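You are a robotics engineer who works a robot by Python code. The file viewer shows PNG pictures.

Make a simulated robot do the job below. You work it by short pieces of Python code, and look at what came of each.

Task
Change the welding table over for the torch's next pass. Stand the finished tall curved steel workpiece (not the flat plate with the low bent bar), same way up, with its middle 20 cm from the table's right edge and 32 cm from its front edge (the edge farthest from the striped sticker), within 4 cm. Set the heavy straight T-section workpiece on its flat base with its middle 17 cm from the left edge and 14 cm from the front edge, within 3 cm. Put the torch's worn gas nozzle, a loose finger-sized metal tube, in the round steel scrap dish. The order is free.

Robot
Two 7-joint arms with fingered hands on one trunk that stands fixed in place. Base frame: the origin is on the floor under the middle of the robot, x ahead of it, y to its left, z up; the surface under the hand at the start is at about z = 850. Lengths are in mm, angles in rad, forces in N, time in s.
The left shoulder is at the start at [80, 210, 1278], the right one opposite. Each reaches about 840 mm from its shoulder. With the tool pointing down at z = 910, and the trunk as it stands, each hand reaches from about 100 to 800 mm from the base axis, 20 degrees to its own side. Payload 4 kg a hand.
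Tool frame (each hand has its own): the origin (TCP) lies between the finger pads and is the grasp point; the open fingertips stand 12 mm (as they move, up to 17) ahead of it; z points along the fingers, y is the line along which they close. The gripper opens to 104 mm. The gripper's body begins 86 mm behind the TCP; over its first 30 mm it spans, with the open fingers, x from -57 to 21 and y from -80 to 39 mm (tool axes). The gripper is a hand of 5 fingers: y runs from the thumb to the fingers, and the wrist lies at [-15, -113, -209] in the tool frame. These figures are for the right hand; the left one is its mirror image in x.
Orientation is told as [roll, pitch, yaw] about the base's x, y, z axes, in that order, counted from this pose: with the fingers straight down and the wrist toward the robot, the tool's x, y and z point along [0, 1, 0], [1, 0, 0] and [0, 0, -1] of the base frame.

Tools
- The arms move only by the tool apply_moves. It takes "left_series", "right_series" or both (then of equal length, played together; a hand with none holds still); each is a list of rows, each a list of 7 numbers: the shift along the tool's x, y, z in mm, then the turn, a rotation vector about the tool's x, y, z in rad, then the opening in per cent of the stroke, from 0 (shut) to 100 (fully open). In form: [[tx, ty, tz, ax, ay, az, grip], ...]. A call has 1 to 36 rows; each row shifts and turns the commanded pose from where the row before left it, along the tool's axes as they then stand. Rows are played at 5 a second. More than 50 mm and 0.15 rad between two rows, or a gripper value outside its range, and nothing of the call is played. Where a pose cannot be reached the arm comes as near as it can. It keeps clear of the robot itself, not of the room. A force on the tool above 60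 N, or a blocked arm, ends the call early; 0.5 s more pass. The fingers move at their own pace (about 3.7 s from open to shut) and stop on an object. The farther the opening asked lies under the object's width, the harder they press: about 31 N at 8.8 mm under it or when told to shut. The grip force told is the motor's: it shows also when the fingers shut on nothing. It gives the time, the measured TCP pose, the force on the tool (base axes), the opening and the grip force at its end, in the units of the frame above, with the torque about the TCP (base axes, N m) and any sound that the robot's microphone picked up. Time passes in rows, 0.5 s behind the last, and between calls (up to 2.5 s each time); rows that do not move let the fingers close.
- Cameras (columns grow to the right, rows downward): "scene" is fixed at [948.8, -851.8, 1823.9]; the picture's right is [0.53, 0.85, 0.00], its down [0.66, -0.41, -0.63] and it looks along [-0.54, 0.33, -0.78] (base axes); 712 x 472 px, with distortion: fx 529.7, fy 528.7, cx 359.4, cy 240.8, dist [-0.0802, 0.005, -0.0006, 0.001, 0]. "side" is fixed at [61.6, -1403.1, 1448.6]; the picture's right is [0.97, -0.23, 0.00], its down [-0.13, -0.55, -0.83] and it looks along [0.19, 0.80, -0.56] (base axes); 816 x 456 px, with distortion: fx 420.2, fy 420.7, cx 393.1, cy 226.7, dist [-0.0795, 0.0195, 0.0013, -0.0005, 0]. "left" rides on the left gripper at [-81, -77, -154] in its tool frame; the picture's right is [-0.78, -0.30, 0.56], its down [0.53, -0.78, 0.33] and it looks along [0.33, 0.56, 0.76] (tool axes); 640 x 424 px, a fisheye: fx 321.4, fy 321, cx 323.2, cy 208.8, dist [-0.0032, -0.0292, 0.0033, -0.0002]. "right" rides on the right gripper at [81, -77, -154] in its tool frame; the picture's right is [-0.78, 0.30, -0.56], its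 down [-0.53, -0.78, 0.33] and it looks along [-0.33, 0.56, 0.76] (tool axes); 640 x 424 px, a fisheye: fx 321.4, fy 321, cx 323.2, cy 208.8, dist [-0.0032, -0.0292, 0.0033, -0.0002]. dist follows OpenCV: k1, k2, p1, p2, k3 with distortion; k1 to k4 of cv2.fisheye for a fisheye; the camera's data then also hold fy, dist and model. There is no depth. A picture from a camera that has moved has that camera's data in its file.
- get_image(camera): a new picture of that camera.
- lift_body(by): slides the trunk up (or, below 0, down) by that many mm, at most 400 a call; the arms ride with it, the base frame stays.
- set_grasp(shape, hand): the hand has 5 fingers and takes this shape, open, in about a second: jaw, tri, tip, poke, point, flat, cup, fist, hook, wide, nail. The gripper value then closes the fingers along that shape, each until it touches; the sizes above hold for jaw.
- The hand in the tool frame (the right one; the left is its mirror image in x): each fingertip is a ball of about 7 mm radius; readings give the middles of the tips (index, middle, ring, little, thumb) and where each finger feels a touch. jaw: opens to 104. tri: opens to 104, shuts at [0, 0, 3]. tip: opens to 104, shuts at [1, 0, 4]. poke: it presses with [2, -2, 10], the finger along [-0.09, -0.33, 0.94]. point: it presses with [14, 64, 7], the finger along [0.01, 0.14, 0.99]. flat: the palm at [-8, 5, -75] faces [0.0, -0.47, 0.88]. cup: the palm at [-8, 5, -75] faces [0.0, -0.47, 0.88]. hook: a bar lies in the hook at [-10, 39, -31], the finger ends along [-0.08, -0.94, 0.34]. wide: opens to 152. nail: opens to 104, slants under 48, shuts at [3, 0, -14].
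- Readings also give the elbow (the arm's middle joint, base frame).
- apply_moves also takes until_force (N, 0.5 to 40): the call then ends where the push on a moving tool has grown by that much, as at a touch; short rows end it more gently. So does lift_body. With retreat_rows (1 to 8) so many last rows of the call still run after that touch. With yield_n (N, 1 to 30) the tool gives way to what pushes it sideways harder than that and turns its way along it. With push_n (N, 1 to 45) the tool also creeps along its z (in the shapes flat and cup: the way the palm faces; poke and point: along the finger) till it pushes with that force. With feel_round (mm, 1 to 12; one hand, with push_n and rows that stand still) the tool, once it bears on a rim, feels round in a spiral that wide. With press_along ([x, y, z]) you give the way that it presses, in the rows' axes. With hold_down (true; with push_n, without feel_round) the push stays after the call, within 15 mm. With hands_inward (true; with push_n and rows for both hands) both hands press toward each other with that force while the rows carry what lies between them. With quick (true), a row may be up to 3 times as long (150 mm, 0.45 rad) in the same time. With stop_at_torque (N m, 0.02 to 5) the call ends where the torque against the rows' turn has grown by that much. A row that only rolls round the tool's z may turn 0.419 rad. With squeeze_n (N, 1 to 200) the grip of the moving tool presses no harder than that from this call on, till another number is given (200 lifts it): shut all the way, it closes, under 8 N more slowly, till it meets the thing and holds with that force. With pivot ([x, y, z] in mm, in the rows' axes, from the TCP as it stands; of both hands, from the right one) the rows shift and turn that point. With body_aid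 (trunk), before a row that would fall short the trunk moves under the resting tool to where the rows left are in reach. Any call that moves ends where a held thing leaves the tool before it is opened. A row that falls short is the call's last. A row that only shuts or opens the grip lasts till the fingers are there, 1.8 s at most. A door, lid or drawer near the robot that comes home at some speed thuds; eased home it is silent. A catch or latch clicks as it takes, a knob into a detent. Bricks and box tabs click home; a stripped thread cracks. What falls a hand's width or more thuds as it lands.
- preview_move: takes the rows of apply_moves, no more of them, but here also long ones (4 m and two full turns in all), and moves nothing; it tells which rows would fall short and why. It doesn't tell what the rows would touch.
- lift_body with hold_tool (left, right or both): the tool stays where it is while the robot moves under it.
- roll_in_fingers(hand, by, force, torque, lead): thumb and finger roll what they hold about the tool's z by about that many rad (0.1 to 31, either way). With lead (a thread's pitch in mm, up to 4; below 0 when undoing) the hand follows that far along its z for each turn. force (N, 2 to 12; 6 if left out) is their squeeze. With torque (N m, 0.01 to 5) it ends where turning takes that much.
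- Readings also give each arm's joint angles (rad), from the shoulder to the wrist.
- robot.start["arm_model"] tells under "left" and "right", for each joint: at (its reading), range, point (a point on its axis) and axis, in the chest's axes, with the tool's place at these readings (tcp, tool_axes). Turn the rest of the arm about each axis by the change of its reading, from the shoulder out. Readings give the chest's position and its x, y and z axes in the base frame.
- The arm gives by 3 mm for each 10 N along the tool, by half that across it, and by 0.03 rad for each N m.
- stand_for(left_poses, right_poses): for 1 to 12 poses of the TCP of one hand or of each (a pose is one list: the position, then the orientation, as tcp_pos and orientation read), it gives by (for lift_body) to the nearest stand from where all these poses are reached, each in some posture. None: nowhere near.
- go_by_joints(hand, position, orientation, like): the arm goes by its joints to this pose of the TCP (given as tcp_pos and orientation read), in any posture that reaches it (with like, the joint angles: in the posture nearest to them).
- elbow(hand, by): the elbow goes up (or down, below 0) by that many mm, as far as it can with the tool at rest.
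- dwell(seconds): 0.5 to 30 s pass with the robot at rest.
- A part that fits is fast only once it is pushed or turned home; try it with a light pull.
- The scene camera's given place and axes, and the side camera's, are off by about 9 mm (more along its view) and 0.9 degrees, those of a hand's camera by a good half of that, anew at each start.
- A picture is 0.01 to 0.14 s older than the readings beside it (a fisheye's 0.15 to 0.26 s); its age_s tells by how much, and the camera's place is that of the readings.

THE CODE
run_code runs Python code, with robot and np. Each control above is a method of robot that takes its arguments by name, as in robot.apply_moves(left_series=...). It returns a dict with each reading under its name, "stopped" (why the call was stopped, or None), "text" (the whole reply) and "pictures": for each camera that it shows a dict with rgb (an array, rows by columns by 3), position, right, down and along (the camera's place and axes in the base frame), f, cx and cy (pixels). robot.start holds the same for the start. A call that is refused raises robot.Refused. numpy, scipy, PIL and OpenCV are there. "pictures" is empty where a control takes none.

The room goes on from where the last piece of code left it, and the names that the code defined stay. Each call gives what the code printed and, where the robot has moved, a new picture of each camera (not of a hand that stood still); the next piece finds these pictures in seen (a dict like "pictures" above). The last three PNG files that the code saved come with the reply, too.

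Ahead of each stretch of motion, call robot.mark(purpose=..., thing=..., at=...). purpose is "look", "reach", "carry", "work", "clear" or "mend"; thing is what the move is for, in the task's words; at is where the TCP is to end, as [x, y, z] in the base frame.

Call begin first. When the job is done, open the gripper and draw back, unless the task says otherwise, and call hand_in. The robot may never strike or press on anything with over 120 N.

Request:
begin()

```text
The code runs in /workdir/runs/start0.
time: 0.0
left_tcp_pos: [577.4, -35.7, 1135.7]
left_orientation: [0.003, 0.002, 0.003]
left_wrist_force: [-0.4, 0.1, 0.4]
left_torque: [0.01, 0.02, 0.01]
left_gripper_width: 103.7
left_grip_force: 0.0
left_shape: jaw
left_fingertips: [[-6.4, 57.7, 3.4], [11.2, 59.7, 3.5], [27.9, 59.9, 0.1], [42.7, 56.7, -19.2], [-0.2, -59.3, 1.7]]
left_joint angles: [-0.086, 1.237, -0.785, 1.321, 0.375, -1.784, 0.833]
left_elbow: [357.3, 201.4, 1166.4]
right_tcp_pos: [367.7, -397.7, 1167.1]
right_orientation: [0.0, 0.002, -0.001]
right_wrist_force: [0.1, -0.4, 0.6]
right_torque: [0.01, 0.01, 0.0]
right_gripper_width: 103.7
right_grip_force: 0.0
right_shape: jaw
right_fingertips: [[6.1, 58.1, 3.6], [-10.9, 59.0, 4.2], [-28.7, 59.6, -0.2], [-43.5, 56.8, -18.9], [0.1, -59.3, 2.0]]
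right_joint angles: [1.36, 1.03, -0.548, 2.03, 1.15, -2.014, 0.093]
right_elbow: [122.6, -454.8, 1108.0]
trunk travel left (down, up): [-653.0, 187.0]
chest position: [3.6, -1.5, 1278.0]
chest axes: [[1.0, 0.0002, -0.0025], [-0.0002, 1.0, 0.0014], [0.0025, -0.0014, 1.0]]
at 0 s; pictures: scene, right, left, side
```

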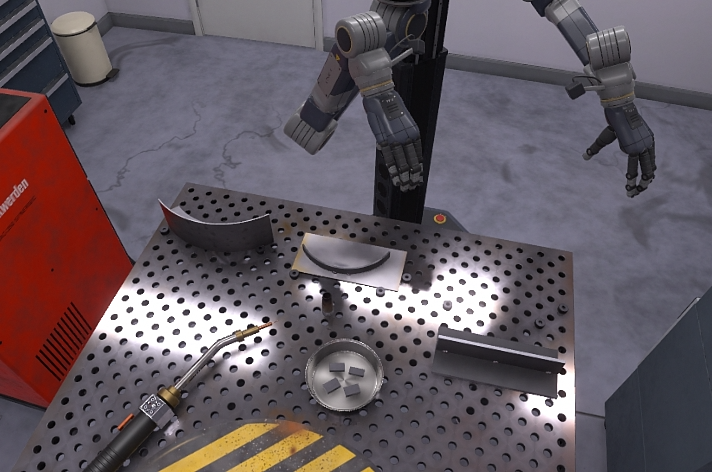

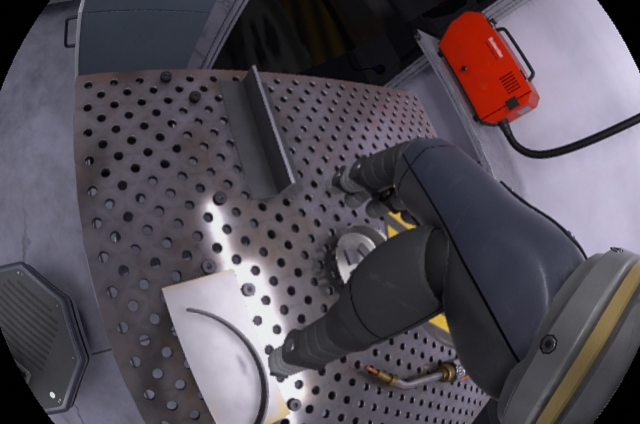

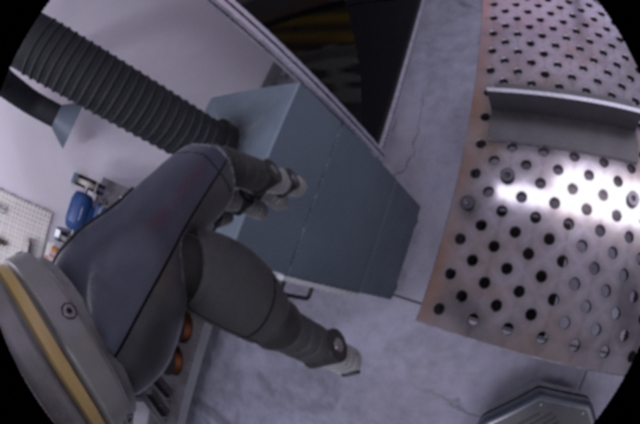

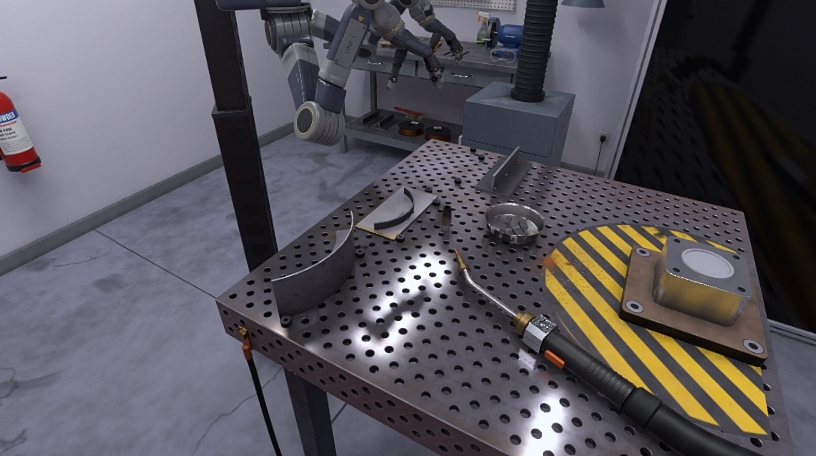

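```python
import cv2, json
from PIL import Image
S=robot.start
print(S.keys())
for k,p in S['pictures'].items():
    print(k,{a:(b if a!='rgb' else b.shape) for a,b in p.items()})
print(json.dumps(S['arm_model']))
def crop(p,x0,y0,x1,y1,s,name,grid=0):
    im=p['rgb'] if isinstance(p,dict) else p
    c=np.ascontiguousarray(im[y0:y1,x0:x1]).astype(np.uint8)
    c=cv2.resize(c,None,fx=s,fy=s,interpolation=cv2.INTER_CUBIC)
    if grid:
        for x in range((x0//grid+1)*grid,x1,grid):
            X=int((x-x0+0.5)*s); cv2.line(c,(X,0),(X,8),(255,255,0),1); cv2.putText(c,str(x),(X-12,20),0,0.4,(255,255,0),1)
        for y in range((y0//grid+1)*grid,y1,grid):
            Y=int((y-y0+0.5)*s); cv2.line(c,(0,Y),(8,Y),(255,255,0),1); cv2.putText(c,str(y),(10,Y+4),0,0.4,(255,255,0),1)
    Image.fromarray(c).save(name)
P0=S['pictures']
crop(P0['scene'],0,120,712,472,2,'scene.png',50)
crop(P0['side'],180,100,816,456,2,'side.png',50)
crop(P0['right'],0,0,640,424,2,'right.png',50)
```

```text
dict_keys(['stopped', 'text', 'time', 'left_tcp_pos', 'left_orientation', 'left_wrist_force', 'left_torque', 'left_gripper_width', 'left_grip_force', 'left_shape', 'left_fingertips', 'left_joint angles', 'left_elbow', 'right_tcp_pos', 'right_orientation', 'right_wrist_force', 'right_torque', 'right_gripper_width', 'right_grip_force', 'right_shape', 'right_fingertips', 'right_joint angles', 'right_elbow', 'trunk travel left (down, up)', 'chest position', 'chest axes', 'pictures', 'arm_model'])
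scene {'position': array([ 948.8, -851.8, 1823.9]), 'right': array([0.5258, 0.8506, 0.    ]), 'down': array([ 0.6596, -0.4078, -0.6314]), 'along': array([-0.537 ,  0.332 , -0.7755]), 'f': 529.7, 'cx': 359.4, 'cy': 240.8, 'fy': 528.7, 'dist': array([-0.0802,  0.005 , -0.0006,  0.001 ,  0.    ]), 'model': 'radial', 'age_s': 0.027, 'rgb': (472, 712, 3)}
right {'position': array([ 290.9, -317.5, 1321.1]), 'right': array([ 0.2952, -0.7776,  0.5551]), 'down': array([-0.777 , -0.5335, -0.3341]), 'along': array([ 0.556 , -0.3327, -0.7617]), 'f': 321.4, 'cx': 323.2, 'cy': 208.8, 'fy': 321.0, 'dist': array([-0.0032, -0.0292,  0.0033, -0.0002]), 'model': 'fisheye', 'age_s': 0.199, 'rgb': (424, 640, 3)}
left {'position': array([ 501.4, -118.1, 1288.2]), 'right': array([-0.2976, -0.775 , -0.5575]), 'down': array([-0.7766,  0.5362, -0.3308]), 'along': array([ 0.5552,  0.3345, -0.7614]), 'f': 321.4, 'cx': 323.2, 'cy': 208.8, 'fy': 321.0, 'dist': array([-0.0032, -0.0292,  0.0033, -0.0002]), 'model': 'fisheye', 'age_s': 0.209, 'rgb': (424, 640, 3)}
side {'position': array([   61.6, -1403.1,  1448.6]), 'right': array([ 0.9728, -0.2317,  0.    ]), 'down': array([-0.1302, -0.5466, -0.8272]), 'along': array([ 0.1917,  0.8047, -0.5619]), 'f': 420.2, 'cx': 393.1, 'cy': 226.7, 'fy': 420.7, 'dist': array([-0.0795,  0.0195,  0.0013, -0.0005,  0.    ]), 'model': 'radial', 'age_s': 0.02, 'rgb': (456, 816, 3)}
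{"left": {"at": [-0.08517, 1.23691, -0.7861, 1.32104, 0.37472, -1.7839, 0.83182], "range": [[-1.8675, 1.8675], [-1.15192, 2.16421], [-2.56563, 2.56563], [0.03491, 2.56563], [-2.86234, 2.86234], [-2.00713, 2.00713], [-3.00197, 3.00197]], "point": [[76.6, 211.9, 70.0], [76.8, 211.8, 0.0], [161.6, 204.5, -29.3], [356.1, 202.0, -111.0], [376.7, 130.8, -46.9], [457.7, -16.4, 69.0], [500.0, -16.5, 13.2]], "axis": [[-0.0025, 0.0014, 1.0], [-0.085, -0.9964, 0.0012], [-0.9421, 0.0808, 0.3253], [-0.2895, -0.6853, -0.6683], [-0.3966, 0.7213, -0.5678], [-0.5883, -0.6746, -0.4459], [-0.6049, 0.0011, 0.7963]], "slides": [false, false, false, false, false, false, false], "tcp": [571.9, -31.7, -139.8], "tool_axes": [[-0.0004, 1.0, -0.0017], [1.0, 0.0004, 0.0038], [0.0038, -0.0017, -1.0]]}, "right": {"at": [1.35926, 1.02905, -0.54803, 2.02999, 1.15087, -2.01341, 0.09215], "range": [[-1.8675, 1.8675], [-1.15192, 2.16421], [-2.56563, 2.56563], [0.03491, 2.56563], [-2.86234, 2.86234], [-2.00713, 2.00713], [-3.00197, 3.00197]], "point": [[76.6, -208.1, 70.6], [76.8, -208.2, 0.6], [93.1, -283.7, -45.7], [119.2, -453.4, -168.3], [154.5, -427.4, -80.6], [247.9, -410.0, 100.0], [290.2, -410.1, 44.2]], "axis": [[0.0025, -0.0014, -1.0], [-0.9777, -0.2099, -0.0021], [0.1812, -0.8385, -0.514], [-0.7793, -0.4412, 0.4451], [0.4575, 0.0849, 0.8851], [0.0734, -0.9956, 0.0575], [0.6048, -0.0014, -0.7964]], "slides": [false, false, false, false, false, false, false], "tcp": [362.1, -395.4, -108.9], "tool_axes": [[-0.0001, 1.0, -0.0019], [1.0, 0.0001, 0.0037], [0.0037, -0.0019, -1.0]]}}
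at 0 s; pictures: scene.png, side.png, right.png
```

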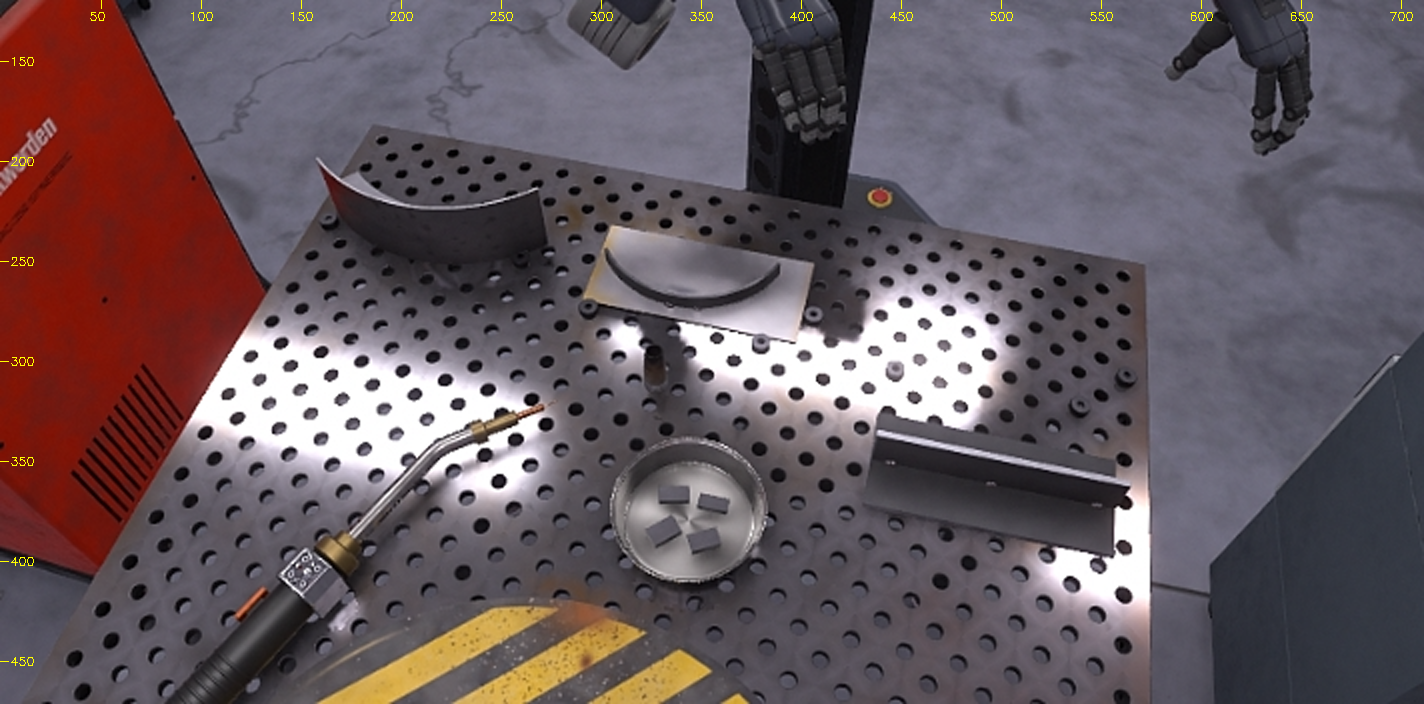

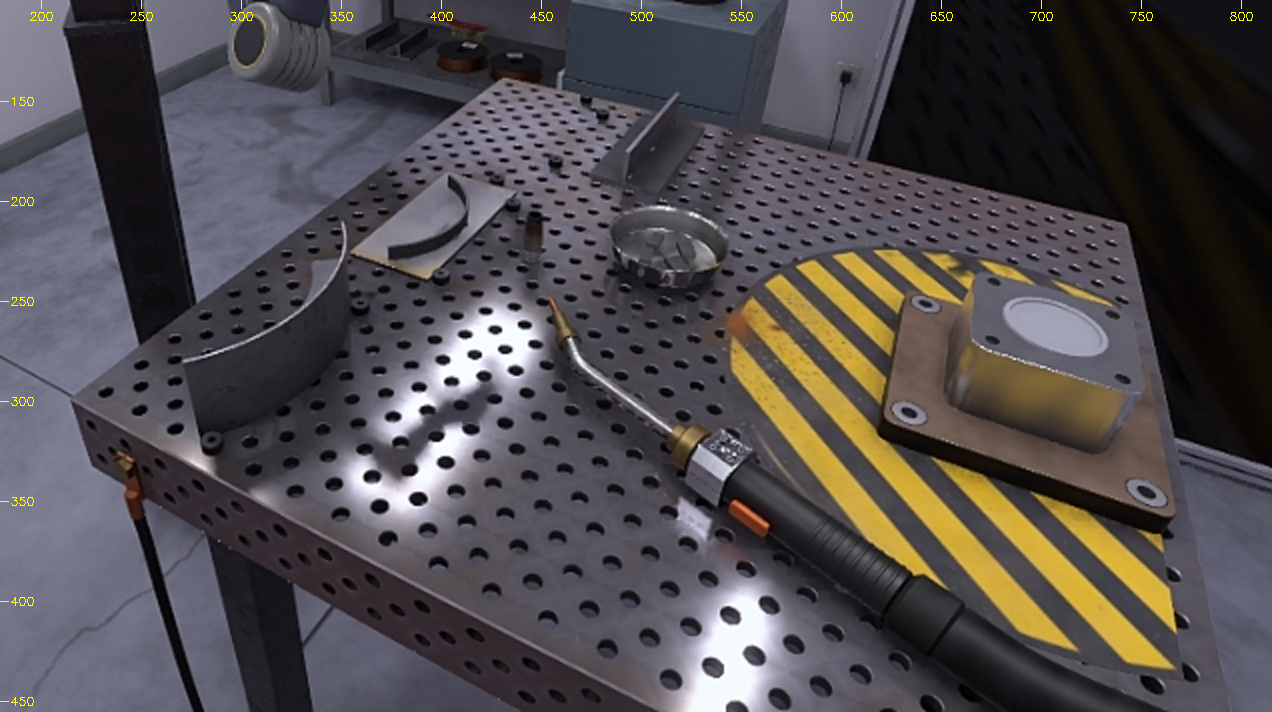

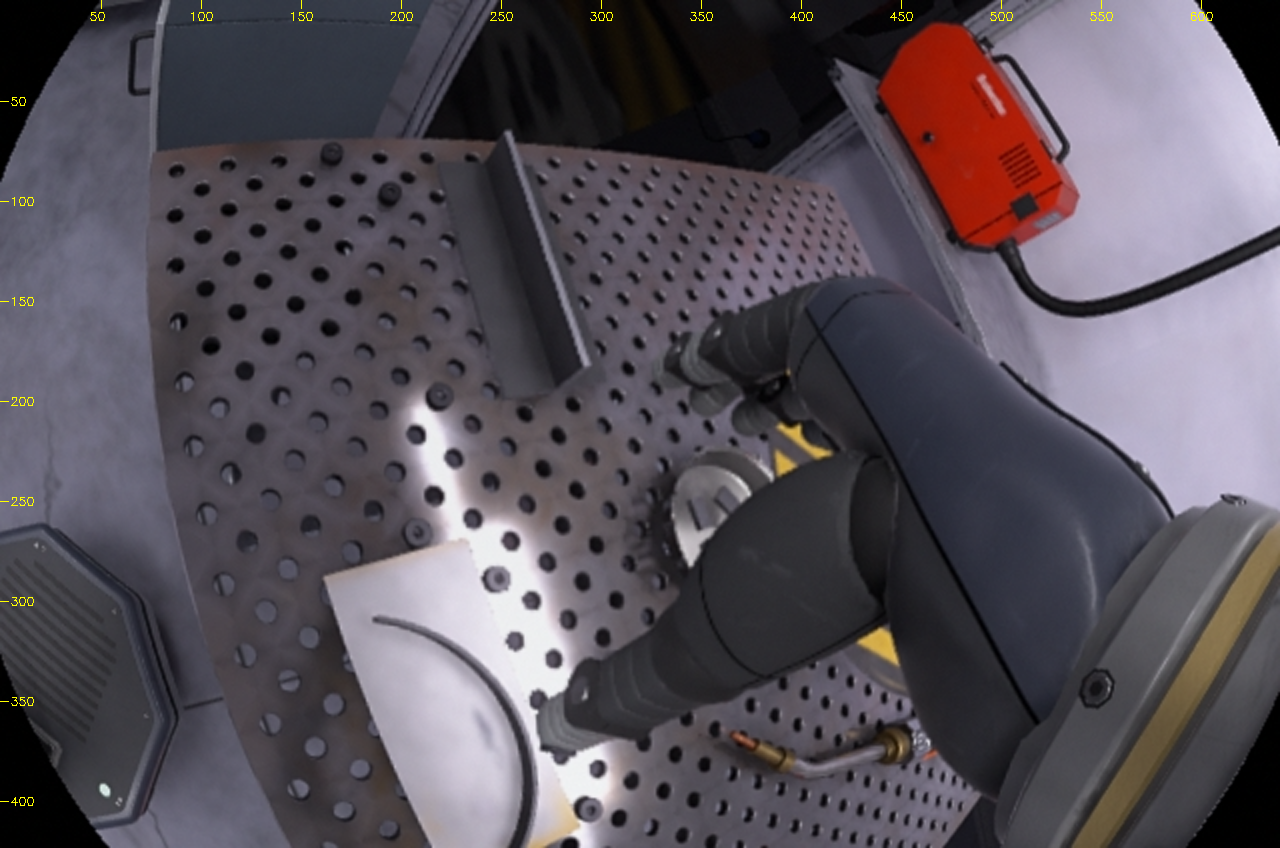

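```python
from scipy.spatial.transform import Rotation as Rot
from scipy.optimize import least_squares
def camR(p): 
    M=np.array([p['right'],p['down'],p['along']],float)
    u,s,vt=np.linalg.svd(M); return u@vt
def K(p): return np.array([[p['f'],0,p['cx']],[0,p['fy'],p['cy']],[0,0,1.]])
def proj(p,X):
    X=np.atleast_2d(np.array(X,float)); Xc=(X-p['position'])@camR(p).T
    if p['model']=='fisheye':
        r=np.hypot(Xc[:,0],Xc[:,1]); th=np.arctan2(r,Xc[:,2]); k=p['dist']
        td=th*(1+k[0]*th**2+k[1]*th**4+k[2]*th**6+k[3]*th**8)
        return np.c_[p['f']*td*Xc[:,0]/r+p['cx'],p['fy']*td*Xc[:,1]/r+p['cy']]
    return cv2.projectPoints(Xc,np.zeros(3),np.zeros(3),K(p),np.array(p['dist'],float))[0].reshape(-1,2)
def ray(p,uv):
    uv=np.atleast_2d(np.array(uv,float))
    if p['model']=='fisheye':
        a=(uv[:,0]-p['cx'])/p['f']; b=(uv[:,1]-p['cy'])/p['fy']; td=np.hypot(a,b); th=td.copy(); k=p['dist']
        for i in range(30): th=td/(1+k[0]*th**2+k[1]*th**4+k[2]*th**6+k[3]*th**8)
        d=np.c_[np.sin(th)*a/td,np.sin(th)*b/td,np.cos(th)]
    else:
        n=cv2.undistortPointsIter(uv.reshape(-1,1,2),K(p),np.array(p['dist'],float),None,None,(3,50,1e-9)).reshape(-1,2)
        d=np.c_[n,np.ones(len(n))]; d/=np.linalg.norm(d,axis=1)[:,None]
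    return d@camR(p)
def onz(p,uv,z=850):
    d=ray(p,uv); t=(z-p['position'][2])/d[:,2]; return p['position']+d*t[:,None]
def tri(obs):
    A=np.zeros((3,3));b=np.zeros(3)
    for p,uv in obs:
        d=ray(p,uv)[0]; M=np.eye(3)-np.outer(d,d); A+=M; b+=M@p['position']
    X=np.linalg.solve(A,b)
    return X,[np.round(proj(p,X)[0]-uv,1) for p,uv in obs]
np.set_printoptions(precision=2,suppress=True,linewidth=160)
sc,sd,rc,lc=P0['scene'],P0['side'],P0['right'],P0['left']
print('FR',tri([(sc,(186.5,182)),(sd,(216,298))]))
print('FL',tri([(sc,(572,252)),(sd,(431,139)),(rc,(75.5,75.5)),(lc,(418,320))]))
print('BL',tri([(sd,(743,211)),(rc,(415,92))]))
print(onz(sc,[(186.5,182),(572,252),(575,470),(12,470)]))
print(onz(sd,[(216,298),(431,139),(743,211),(506,455)]))
print(onz(rc,[(75.5,75.5),(415,92)]),onz(lc,[(418,320)]))
crop(sc,140,170,300,280,8,'a.png',10)
crop(sd,200,195,380,345,7,'b.png',10)
crop(lc,380,0,640,424,3,'c.png',20)
```

```text
FR (array([-146.38, -714.61,  845.55]), [array([ 0.1, -1.6]), array([1.5, 1.5])])
FL (array([561.18,   5.01, 839.79]), [array([ 6. , -4.5]), array([ 4.6, -0.5]), array([1.1, 8.9]), array([2.5, 8. ])])
BL (array([1265.65, -689.59,  847.19]), [array([ 0.9, -1.1]), array([-0.7,  0.8])])
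[[ -135.65  -717.48   850.  ]
 [  567.16   -26.46   850.  ]
 [  928.42  -385.75   850.  ]
 [  400.84 -1259.79   850.  ]]
[[ -148.32  -714.45   850.  ]
 [  534.75   -19.41   850.  ]
 [ 1251.62  -697.     850.  ]
 [  288.64 -1147.76   850.  ]]
[[ 568.69   16.88  850.  ]
 [1268.55 -689.99  850.  ]] [[571.85   0.86 850.  ]]
at 0 s; pictures: a.png, b.png, c.png
```

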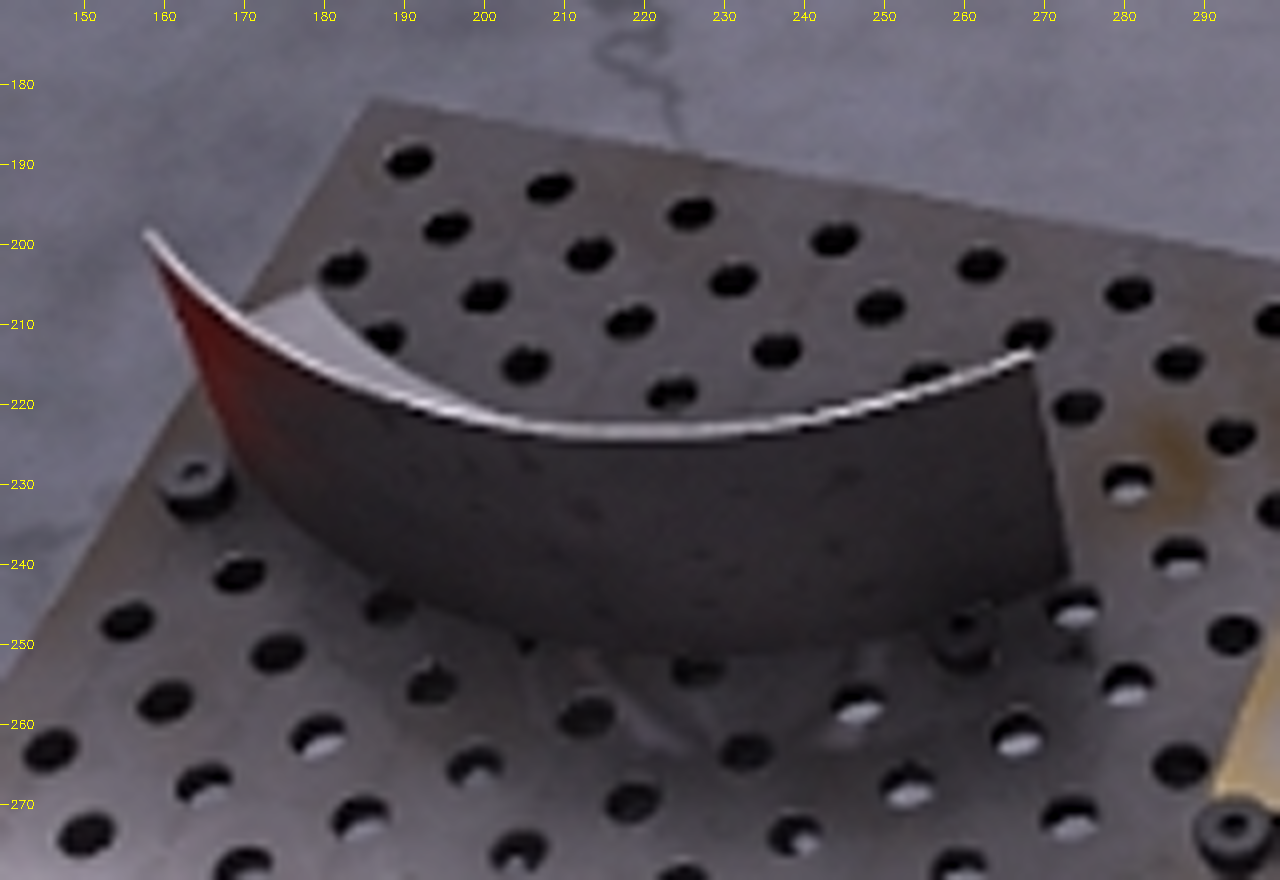

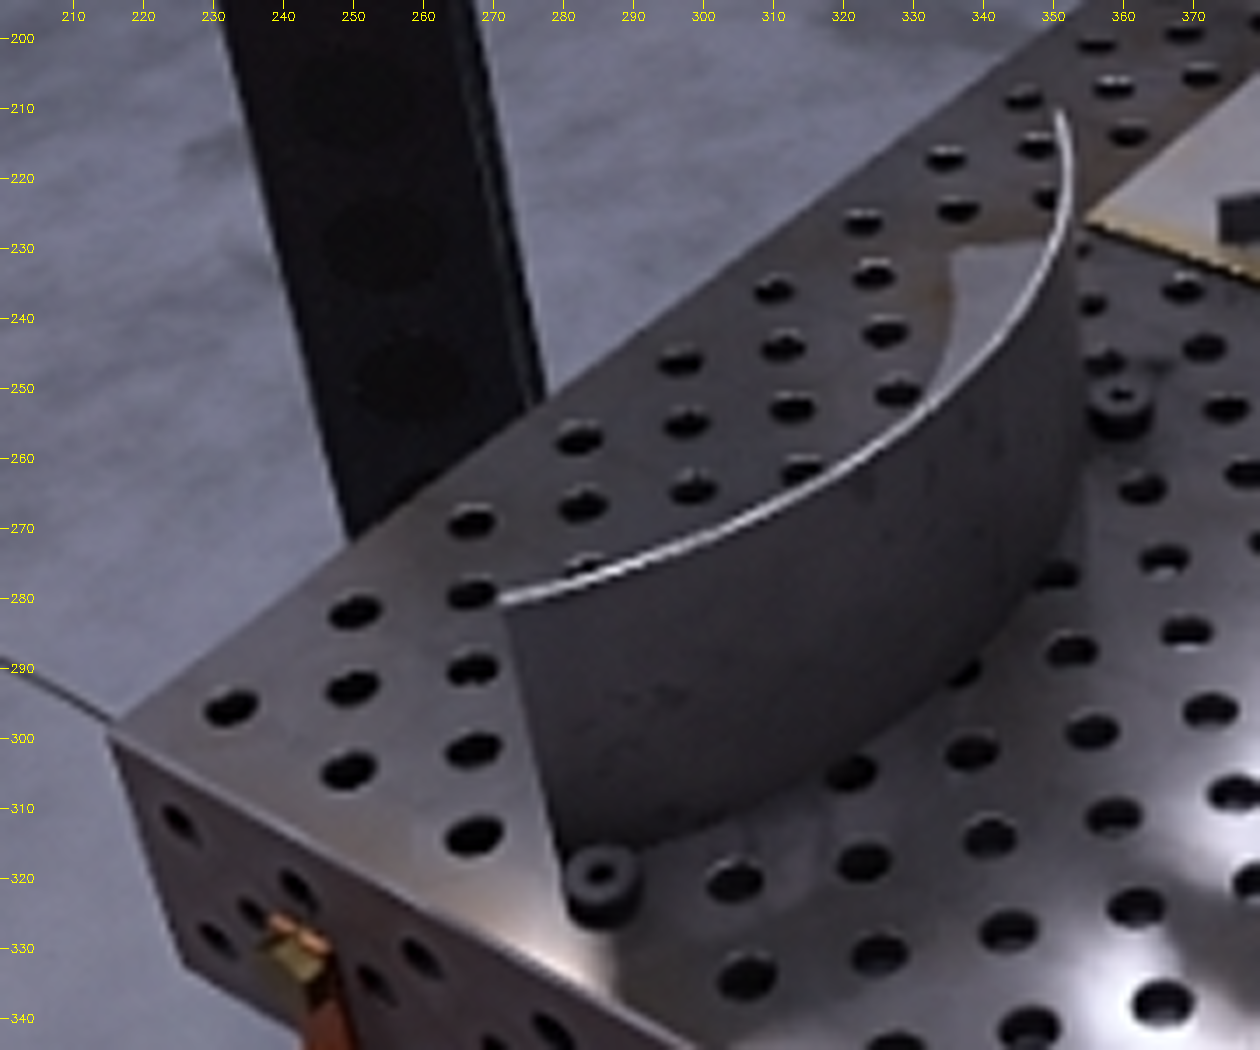

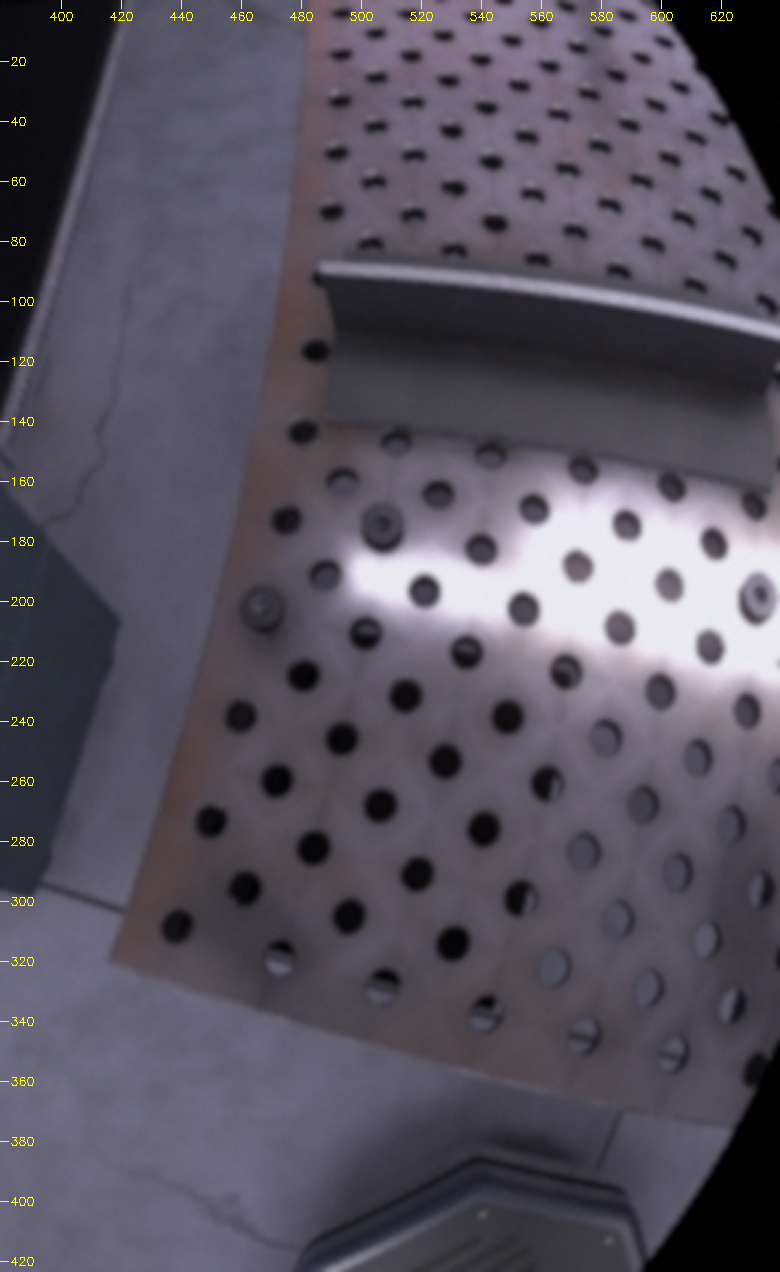

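```python
TAB=dict(o=np.array([566.,0,850]),a=np.radians(-135))
def t2b(X,T=None):
    T=T or TAB; X=np.array(X,float); 
    if X.shape[-1]==2: X=np.concatenate([X,np.zeros(X.shape[:-1]+(1,))],-1)
    return X@Rot.from_euler('z',T['a']).as_matrix().T+T['o']
def b2t(X,T=None):
    T=T or TAB; return (np.array(X,float)-T['o'])@Rot.from_euler('z',T['a']).as_matrix()
H=np.array([(25+50*i,25+50*j) for i in range(20) for j in range(20)]+[(50+50*i,50+50*j) for i in range(19) for j in range(19)],float)
def adj(p,x):
    q=dict(p); R=camR(p)@Rot.from_rotvec(x[3:6]).as_matrix().T
    q['position']=p['position']+x[:3]; q['right'],q['down'],q['along']=R; return q
def fitcam(p,X,uv,sp=9,sr=0.016,s=1.0):
    f=lambda x: np.r_[((proj(adj(p,x),X)-uv)/s).ravel(),x[:3]/sp,x[3:]/sr]
    r=least_squares(f,np.zeros(6),x_scale=[1,1,1,.001,.001,.001],loss='soft_l1'); return adj(p,r.x),r.x
def rect(p,u0=-50,u1=1050,v0=-50,v1=1050,s=1.0,z=0):
    U,V=np.meshgrid(np.arange(u0,u1,1/s),np.arange(v1,v0,-1/s))
    X=t2b(np.c_[U.ravel(),V.ravel(),np.full(U.size,z)])
    uv=proj2(p,X).reshape(U.shape+(2,)).astype(np.float32)
    return cv2.remap(np.ascontiguousarray(p['rgb']).astype(np.uint8),uv[...,0],uv[...,1],cv2.INTER_CUBIC)
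def proj2(p,X):
    if p['model']=='fisheye': return proj(p,X)
    Xc=(np.atleast_2d(X)-p['position'])@camR(p).T; x=Xc[:,0]/Xc[:,2]; y=Xc[:,1]/Xc[:,2]; r2=x*x+y*y; k1,k2,p1,p2,k3=p['dist']
    d=1+k1*r2+k2*r2**2+k3*r2**3
    return np.c_[p['f']*(x*d+2*p1*x*y+p2*(r2+2*x*x))+p['cx'],p['fy']*(y*d+p1*(r2+2*y*y)+2*p2*x*y)+p['cy']]
def blobs(p):
    g=cv2.cvtColor(np.ascontiguousarray(p['rgb']).astype(np.uint8),cv2.COLOR_RGB2GRAY)
    g3=cv2.resize(g,None,fx=3,fy=3,interpolation=cv2.INTER_CUBIC)
    bg=cv2.resize(cv2.medianBlur(g,31),None,fx=3,fy=3).astype(float)
    m=(g3<0.5*bg).astype(np.uint8)
    out=[]
    for c in cv2.findContours(m,cv2.RETR_LIST,cv2.CHAIN_APPROX_NONE)[0]:
        A=cv2.contourArea(c)
        if A<60 or A>9000 or len(c)<10: continue
        (x,y),(a,b),an=cv2.fitEllipse(c)
        if abs(A/(np.pi*a*b/4)-1)>0.04: continue
        pts=(c[:,0,:]+0.5)/3-0.5
        W=b2t(onz(p,pts,TAB['o'][2]))[:,:2].astype(np.float32)
        (uu,vv),(a2,b2),_=cv2.fitEllipse(W)
        if 12.5<a2<20 and 12.5<b2<20: out.append([(x+.5)/3-.5,(y+.5)/3-.5,uu,vv,a2,b2])
    return np.array(out)
def gridfit(p0,p,tols=(12,8,5,3),verbose=True):
    for tol in tols:
        B=blobs(p); D=np.linalg.norm(B[:,None,2:4]-H[None],axis=2); j=D.argmin(1); ok=D.min(1)<tol
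        p,x=fitcam(p0,t2b(H[j[ok]]),B[ok,:2],s=0.3)
    e=proj(p,t2b(H[j[ok]]))-B[ok,:2]
    if verbose: print(len(B),ok.sum(),'rms',np.sqrt((e**2).mean()).round(2),x[:3],np.degrees(x[3:]),np.median(B[ok,4:],0))
    return p,(H[j[ok]],B[ok,:2])
init={'scene':([(1000,0),(0,0),(975,25),(925,25)],[(186,181.5),(572,252),(190.5,189.5),(208,193)]),
'side':([(1000,0),(0,0),(0,1000),(975,25)],[(214.5,299),(431,139),(743,211),(232.5,295.5)]),
'right':([(0,0),(0,1000),(25,25),(75,25),(125,25),(175,25),(225,25)],[(75.5,75.5),(415,92),(88,85),(87.5,107.5),(87.5,132.5),(89,160.5),(92,191)]),
'left':([(0,0),(25,25),(75,25),(125,25),(25,75),(25,125),(25,225)],[(415.5,319.5),(438.5,308.5),(473,319),(507,328.5),(450,273.5),(459.5,238.5),(475,173)])}
C={};OBS={}
for k,(a,b) in init.items():
    p,x=fitcam(P0[k],t2b(a),np.array(b)); print(k,x[:3],np.degrees(x[3:]),np.abs(proj(p,t2b(a))-b).max())
    C[k],OBS[k]=gridfit(P0[k],p)
def rectshow(p,name,u0=-50,u1=1050,v0=-50,v1=1050,s=1.0,z=0,holes=True):
    im=rect(p,u0,u1,v0,v1,s,z)
    f=lambda u,v:(int(round((u-u0)*s)),int(round((v1-v)*s)))
    if holes:
        for u,v in H: cv2.circle(im,f(u,v),1,(0,255,0),-1)
        cv2.rectangle(im,f(0,0),f(1000,1000),(0,255,255),1)
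    for u in range(int(u0//50+1)*50,int(u1),50): cv2.putText(im,str(u),(f(u,0)[0]-12,20),0,0.4,(255,255,0),1); cv2.line(im,(f(u,0)[0],0),(f(u,0)[0],8),(255,255,0))
    for v in range(int(v0//50+1)*50,int(v1),50): cv2.putText(im,str(v),(10,f(0,v)[1]+4),0,0.4,(255,255,0),1); cv2.line(im,(0,f(0,v)[1]),(8,f(0,v)[1]),(255,255,0))
    if name: Image.fromarray(im).save(name)
    return im
rectshow(C['scene'],'a.png',v1=700,s=1.3);rectshow(C['side'],'b.png',s=1.1);rectshow(C['right'],'c.png',v1=700,u1=800,s=1.4);
```

```text
scene [ 4.65 -0.64  7.9 ] [ 0.69 -0.08  0.05] 0.336770601603007
155 155 rms 0.11 [ 7.45 -2.09 10.6 ] [ 0.69 -0.05  0.02] [13.8  15.03]
side [ 0.41 -3.04 -0.74] [ 0.41 -0.05 -0.83] 0.4585992310948086
42 41 rms 0.15 [ 0.19 -2.82  2.98] [ 0.22 -0.09 -0.79] [13.52 15.17]
right [ 1.22 -0.36 -3.05] [-0.93  0.03 -0.34] 0.518948971140162
44 44 rms 0.16 [ 0.53 -5.74 -4.16] [-0.52 -0.16  0.02] [12.98 14.23]
left [-3.3  -0.93 -3.83] [-0.14  0.44 -0.24] 0.6889066222039446
20 20 rms 0.09 [-0.37 -3.8  -2.76] [ 0.28  0.83 -0.37] [13.62 14.15]
at 0 s; pictures: a.png, b.png, c.png
```

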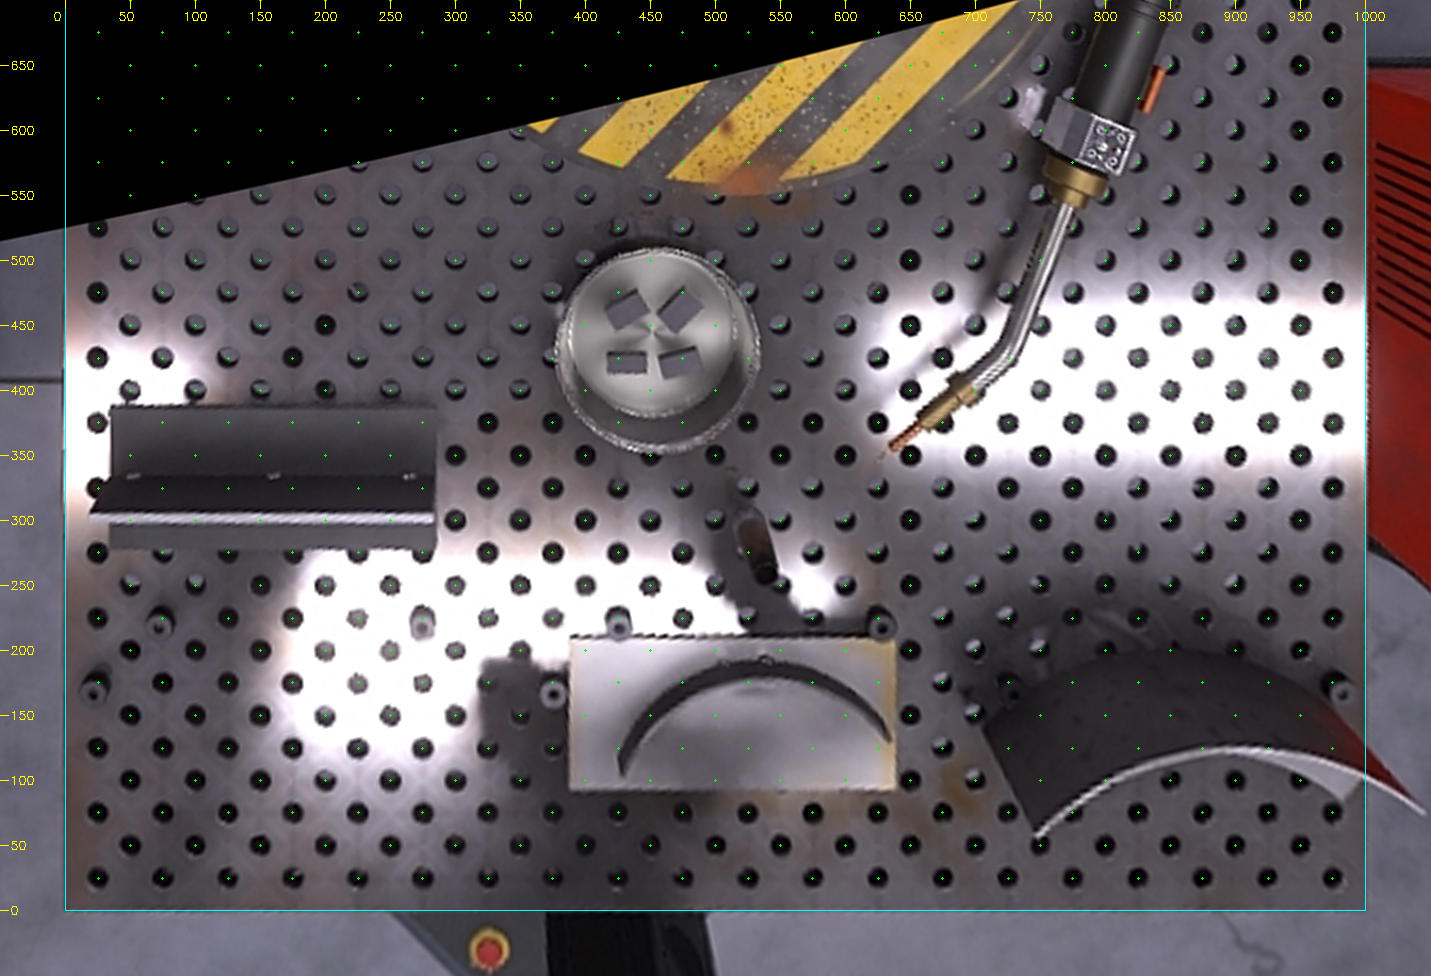

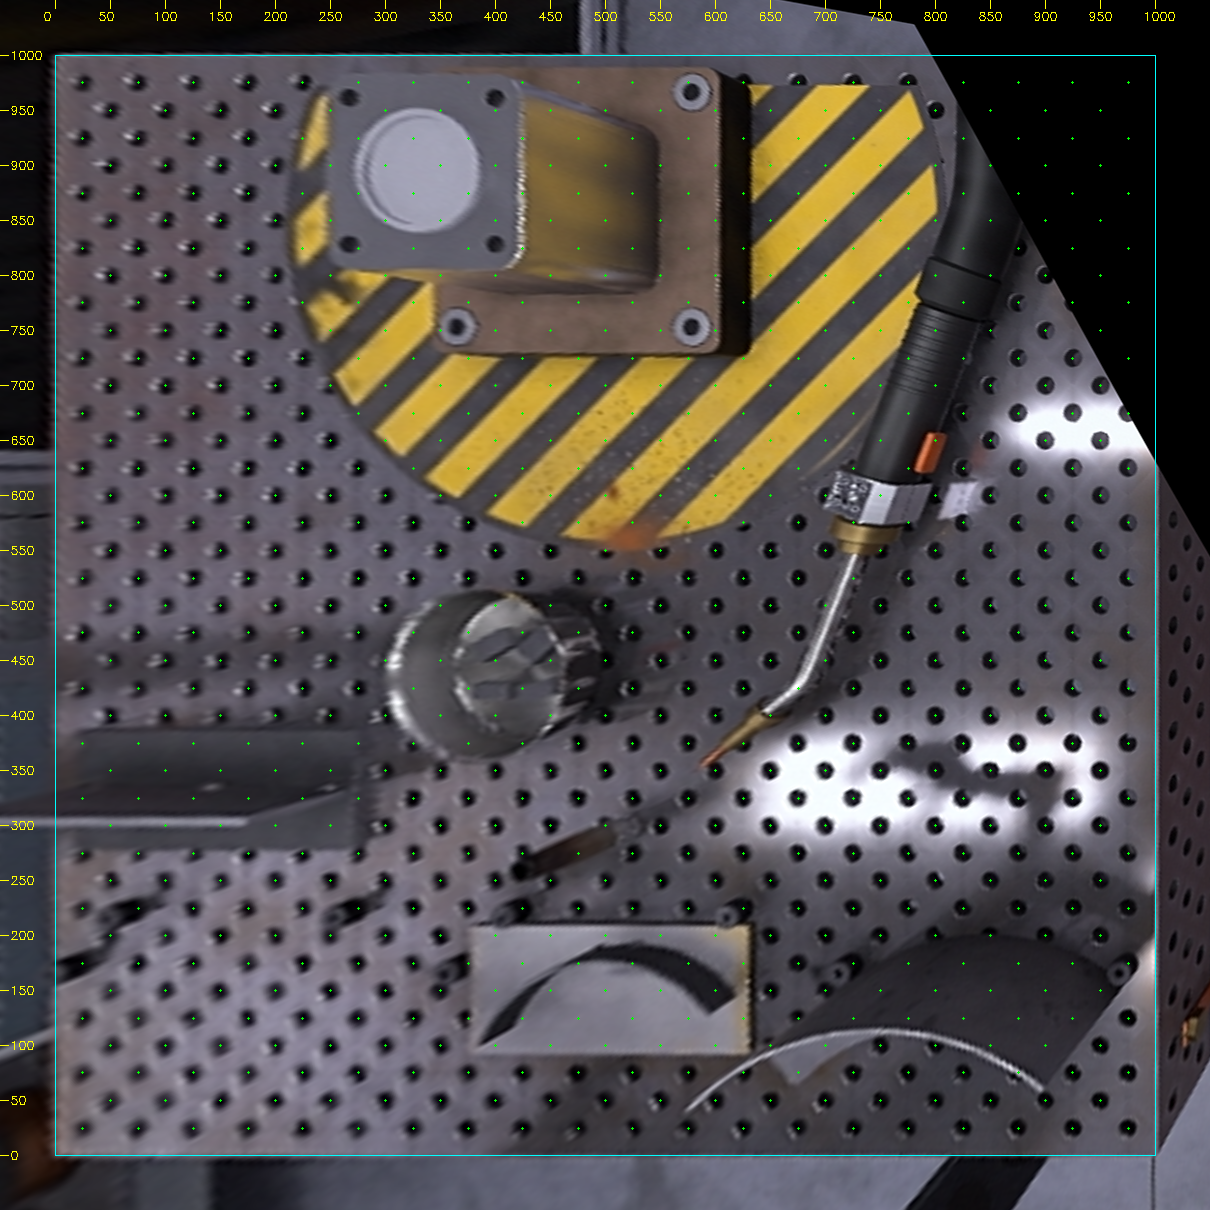

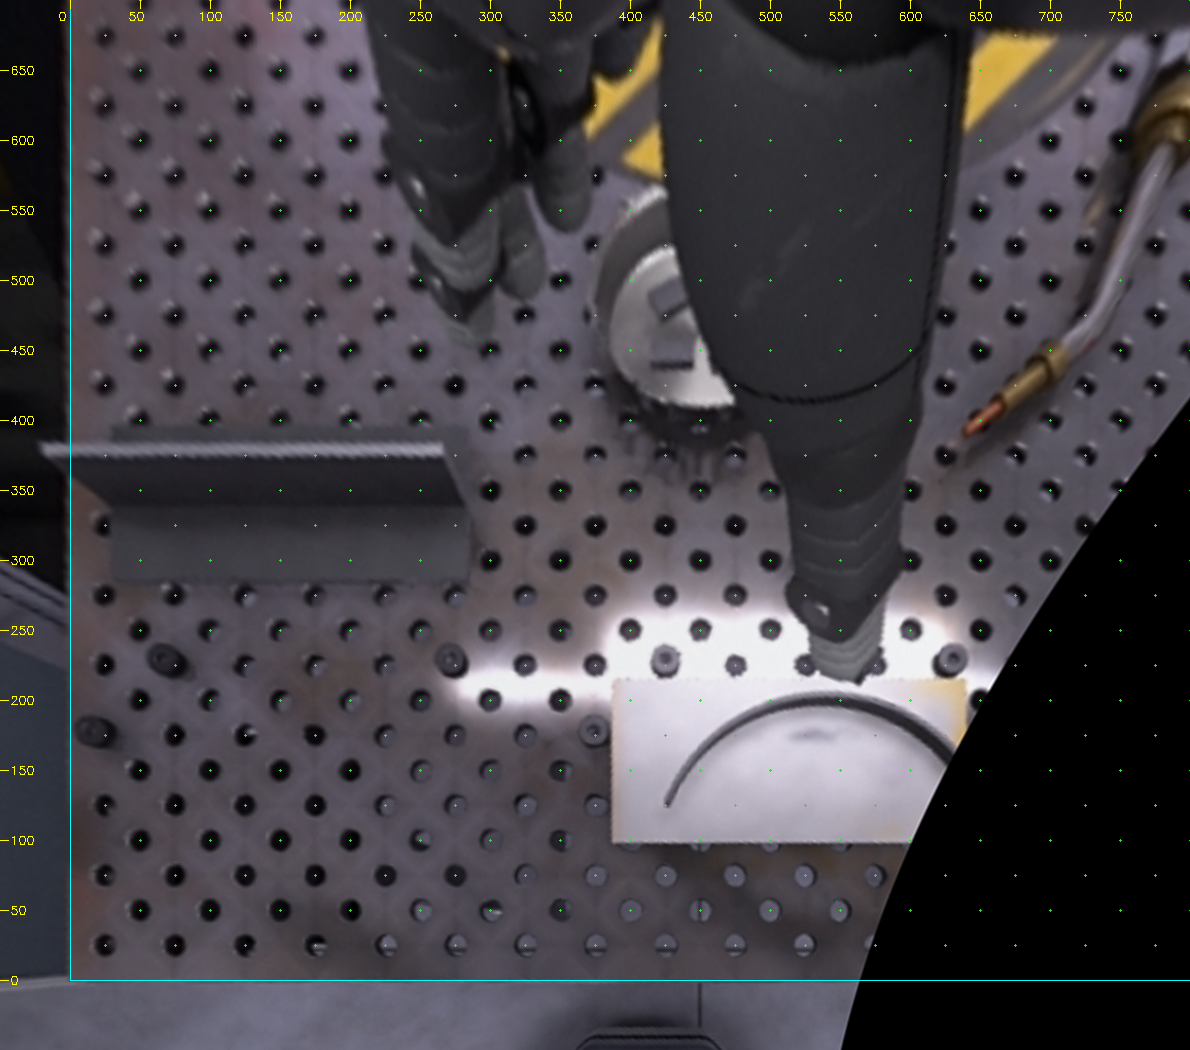

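```python
crop(sc,295,280,395,420,8,'a.png',10)
crop(sd,425,135,555,250,9,'b.png',10)
crop(sc,420,300,580,410,8,'c.png',10)
sc,sd,rc,lc=C['scene'],C['side'],C['right'],C['left']
def T3(obs):
    X,e=tri(obs); return b2t(X),e
print('curve top right end',T3([(sc,(157.8,198.3)),(sd,(271,280.2))]))
print('curve top left end',T3([(sc,(268.5,213.7)),(sd,(350.7,210.3))]))
print('bottom', b2t(onz(sc,[(273.3,241.5),(225,251),(178,205.5)])), b2t(onz(sd,[(279.5,316.5),(335,230.5)])))
print('T top left end',T3([(sc,(564.5,365)),(sd,(518,146)),(rc,(254,65)),(lc,(486,89))]))
print('T top right end',T3([(sc,(437.5,337)),(sd,(491.5,174)),(rc,(293.5,182.5))]))
```

```text
curve top right end (array([972.9 , 156.15, 100.54]), [array([ 0. , -0.1]), array([0.1, 0.1])])
curve top left end (array([703.77, 140.56, 100.52]), [array([ 0. , -0.1]), array([0.1, 0.1])])
bottom [[704.69 139.97   0.  ]
 [806.89 195.23   0.  ]
 [982.73  85.2   -0.  ]] [[967.21 150.42   0.  ]
 [673.35  62.91   0.  ]]
T top left end (array([ 35.23, 337.51,  55.75]), [array([ 0.5, -2.2]), array([1.2, 0.6]), array([-0.7,  0.8]), array([-0.1, -0.6])])
T top right end (array([286.52, 334.72,  59.77]), [array([ 0.4, -2.3]), array([1.5, 0.9]), array([-0.4,  0.4])])
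at 0 s; pictures: a.png, b.png, c.png
```

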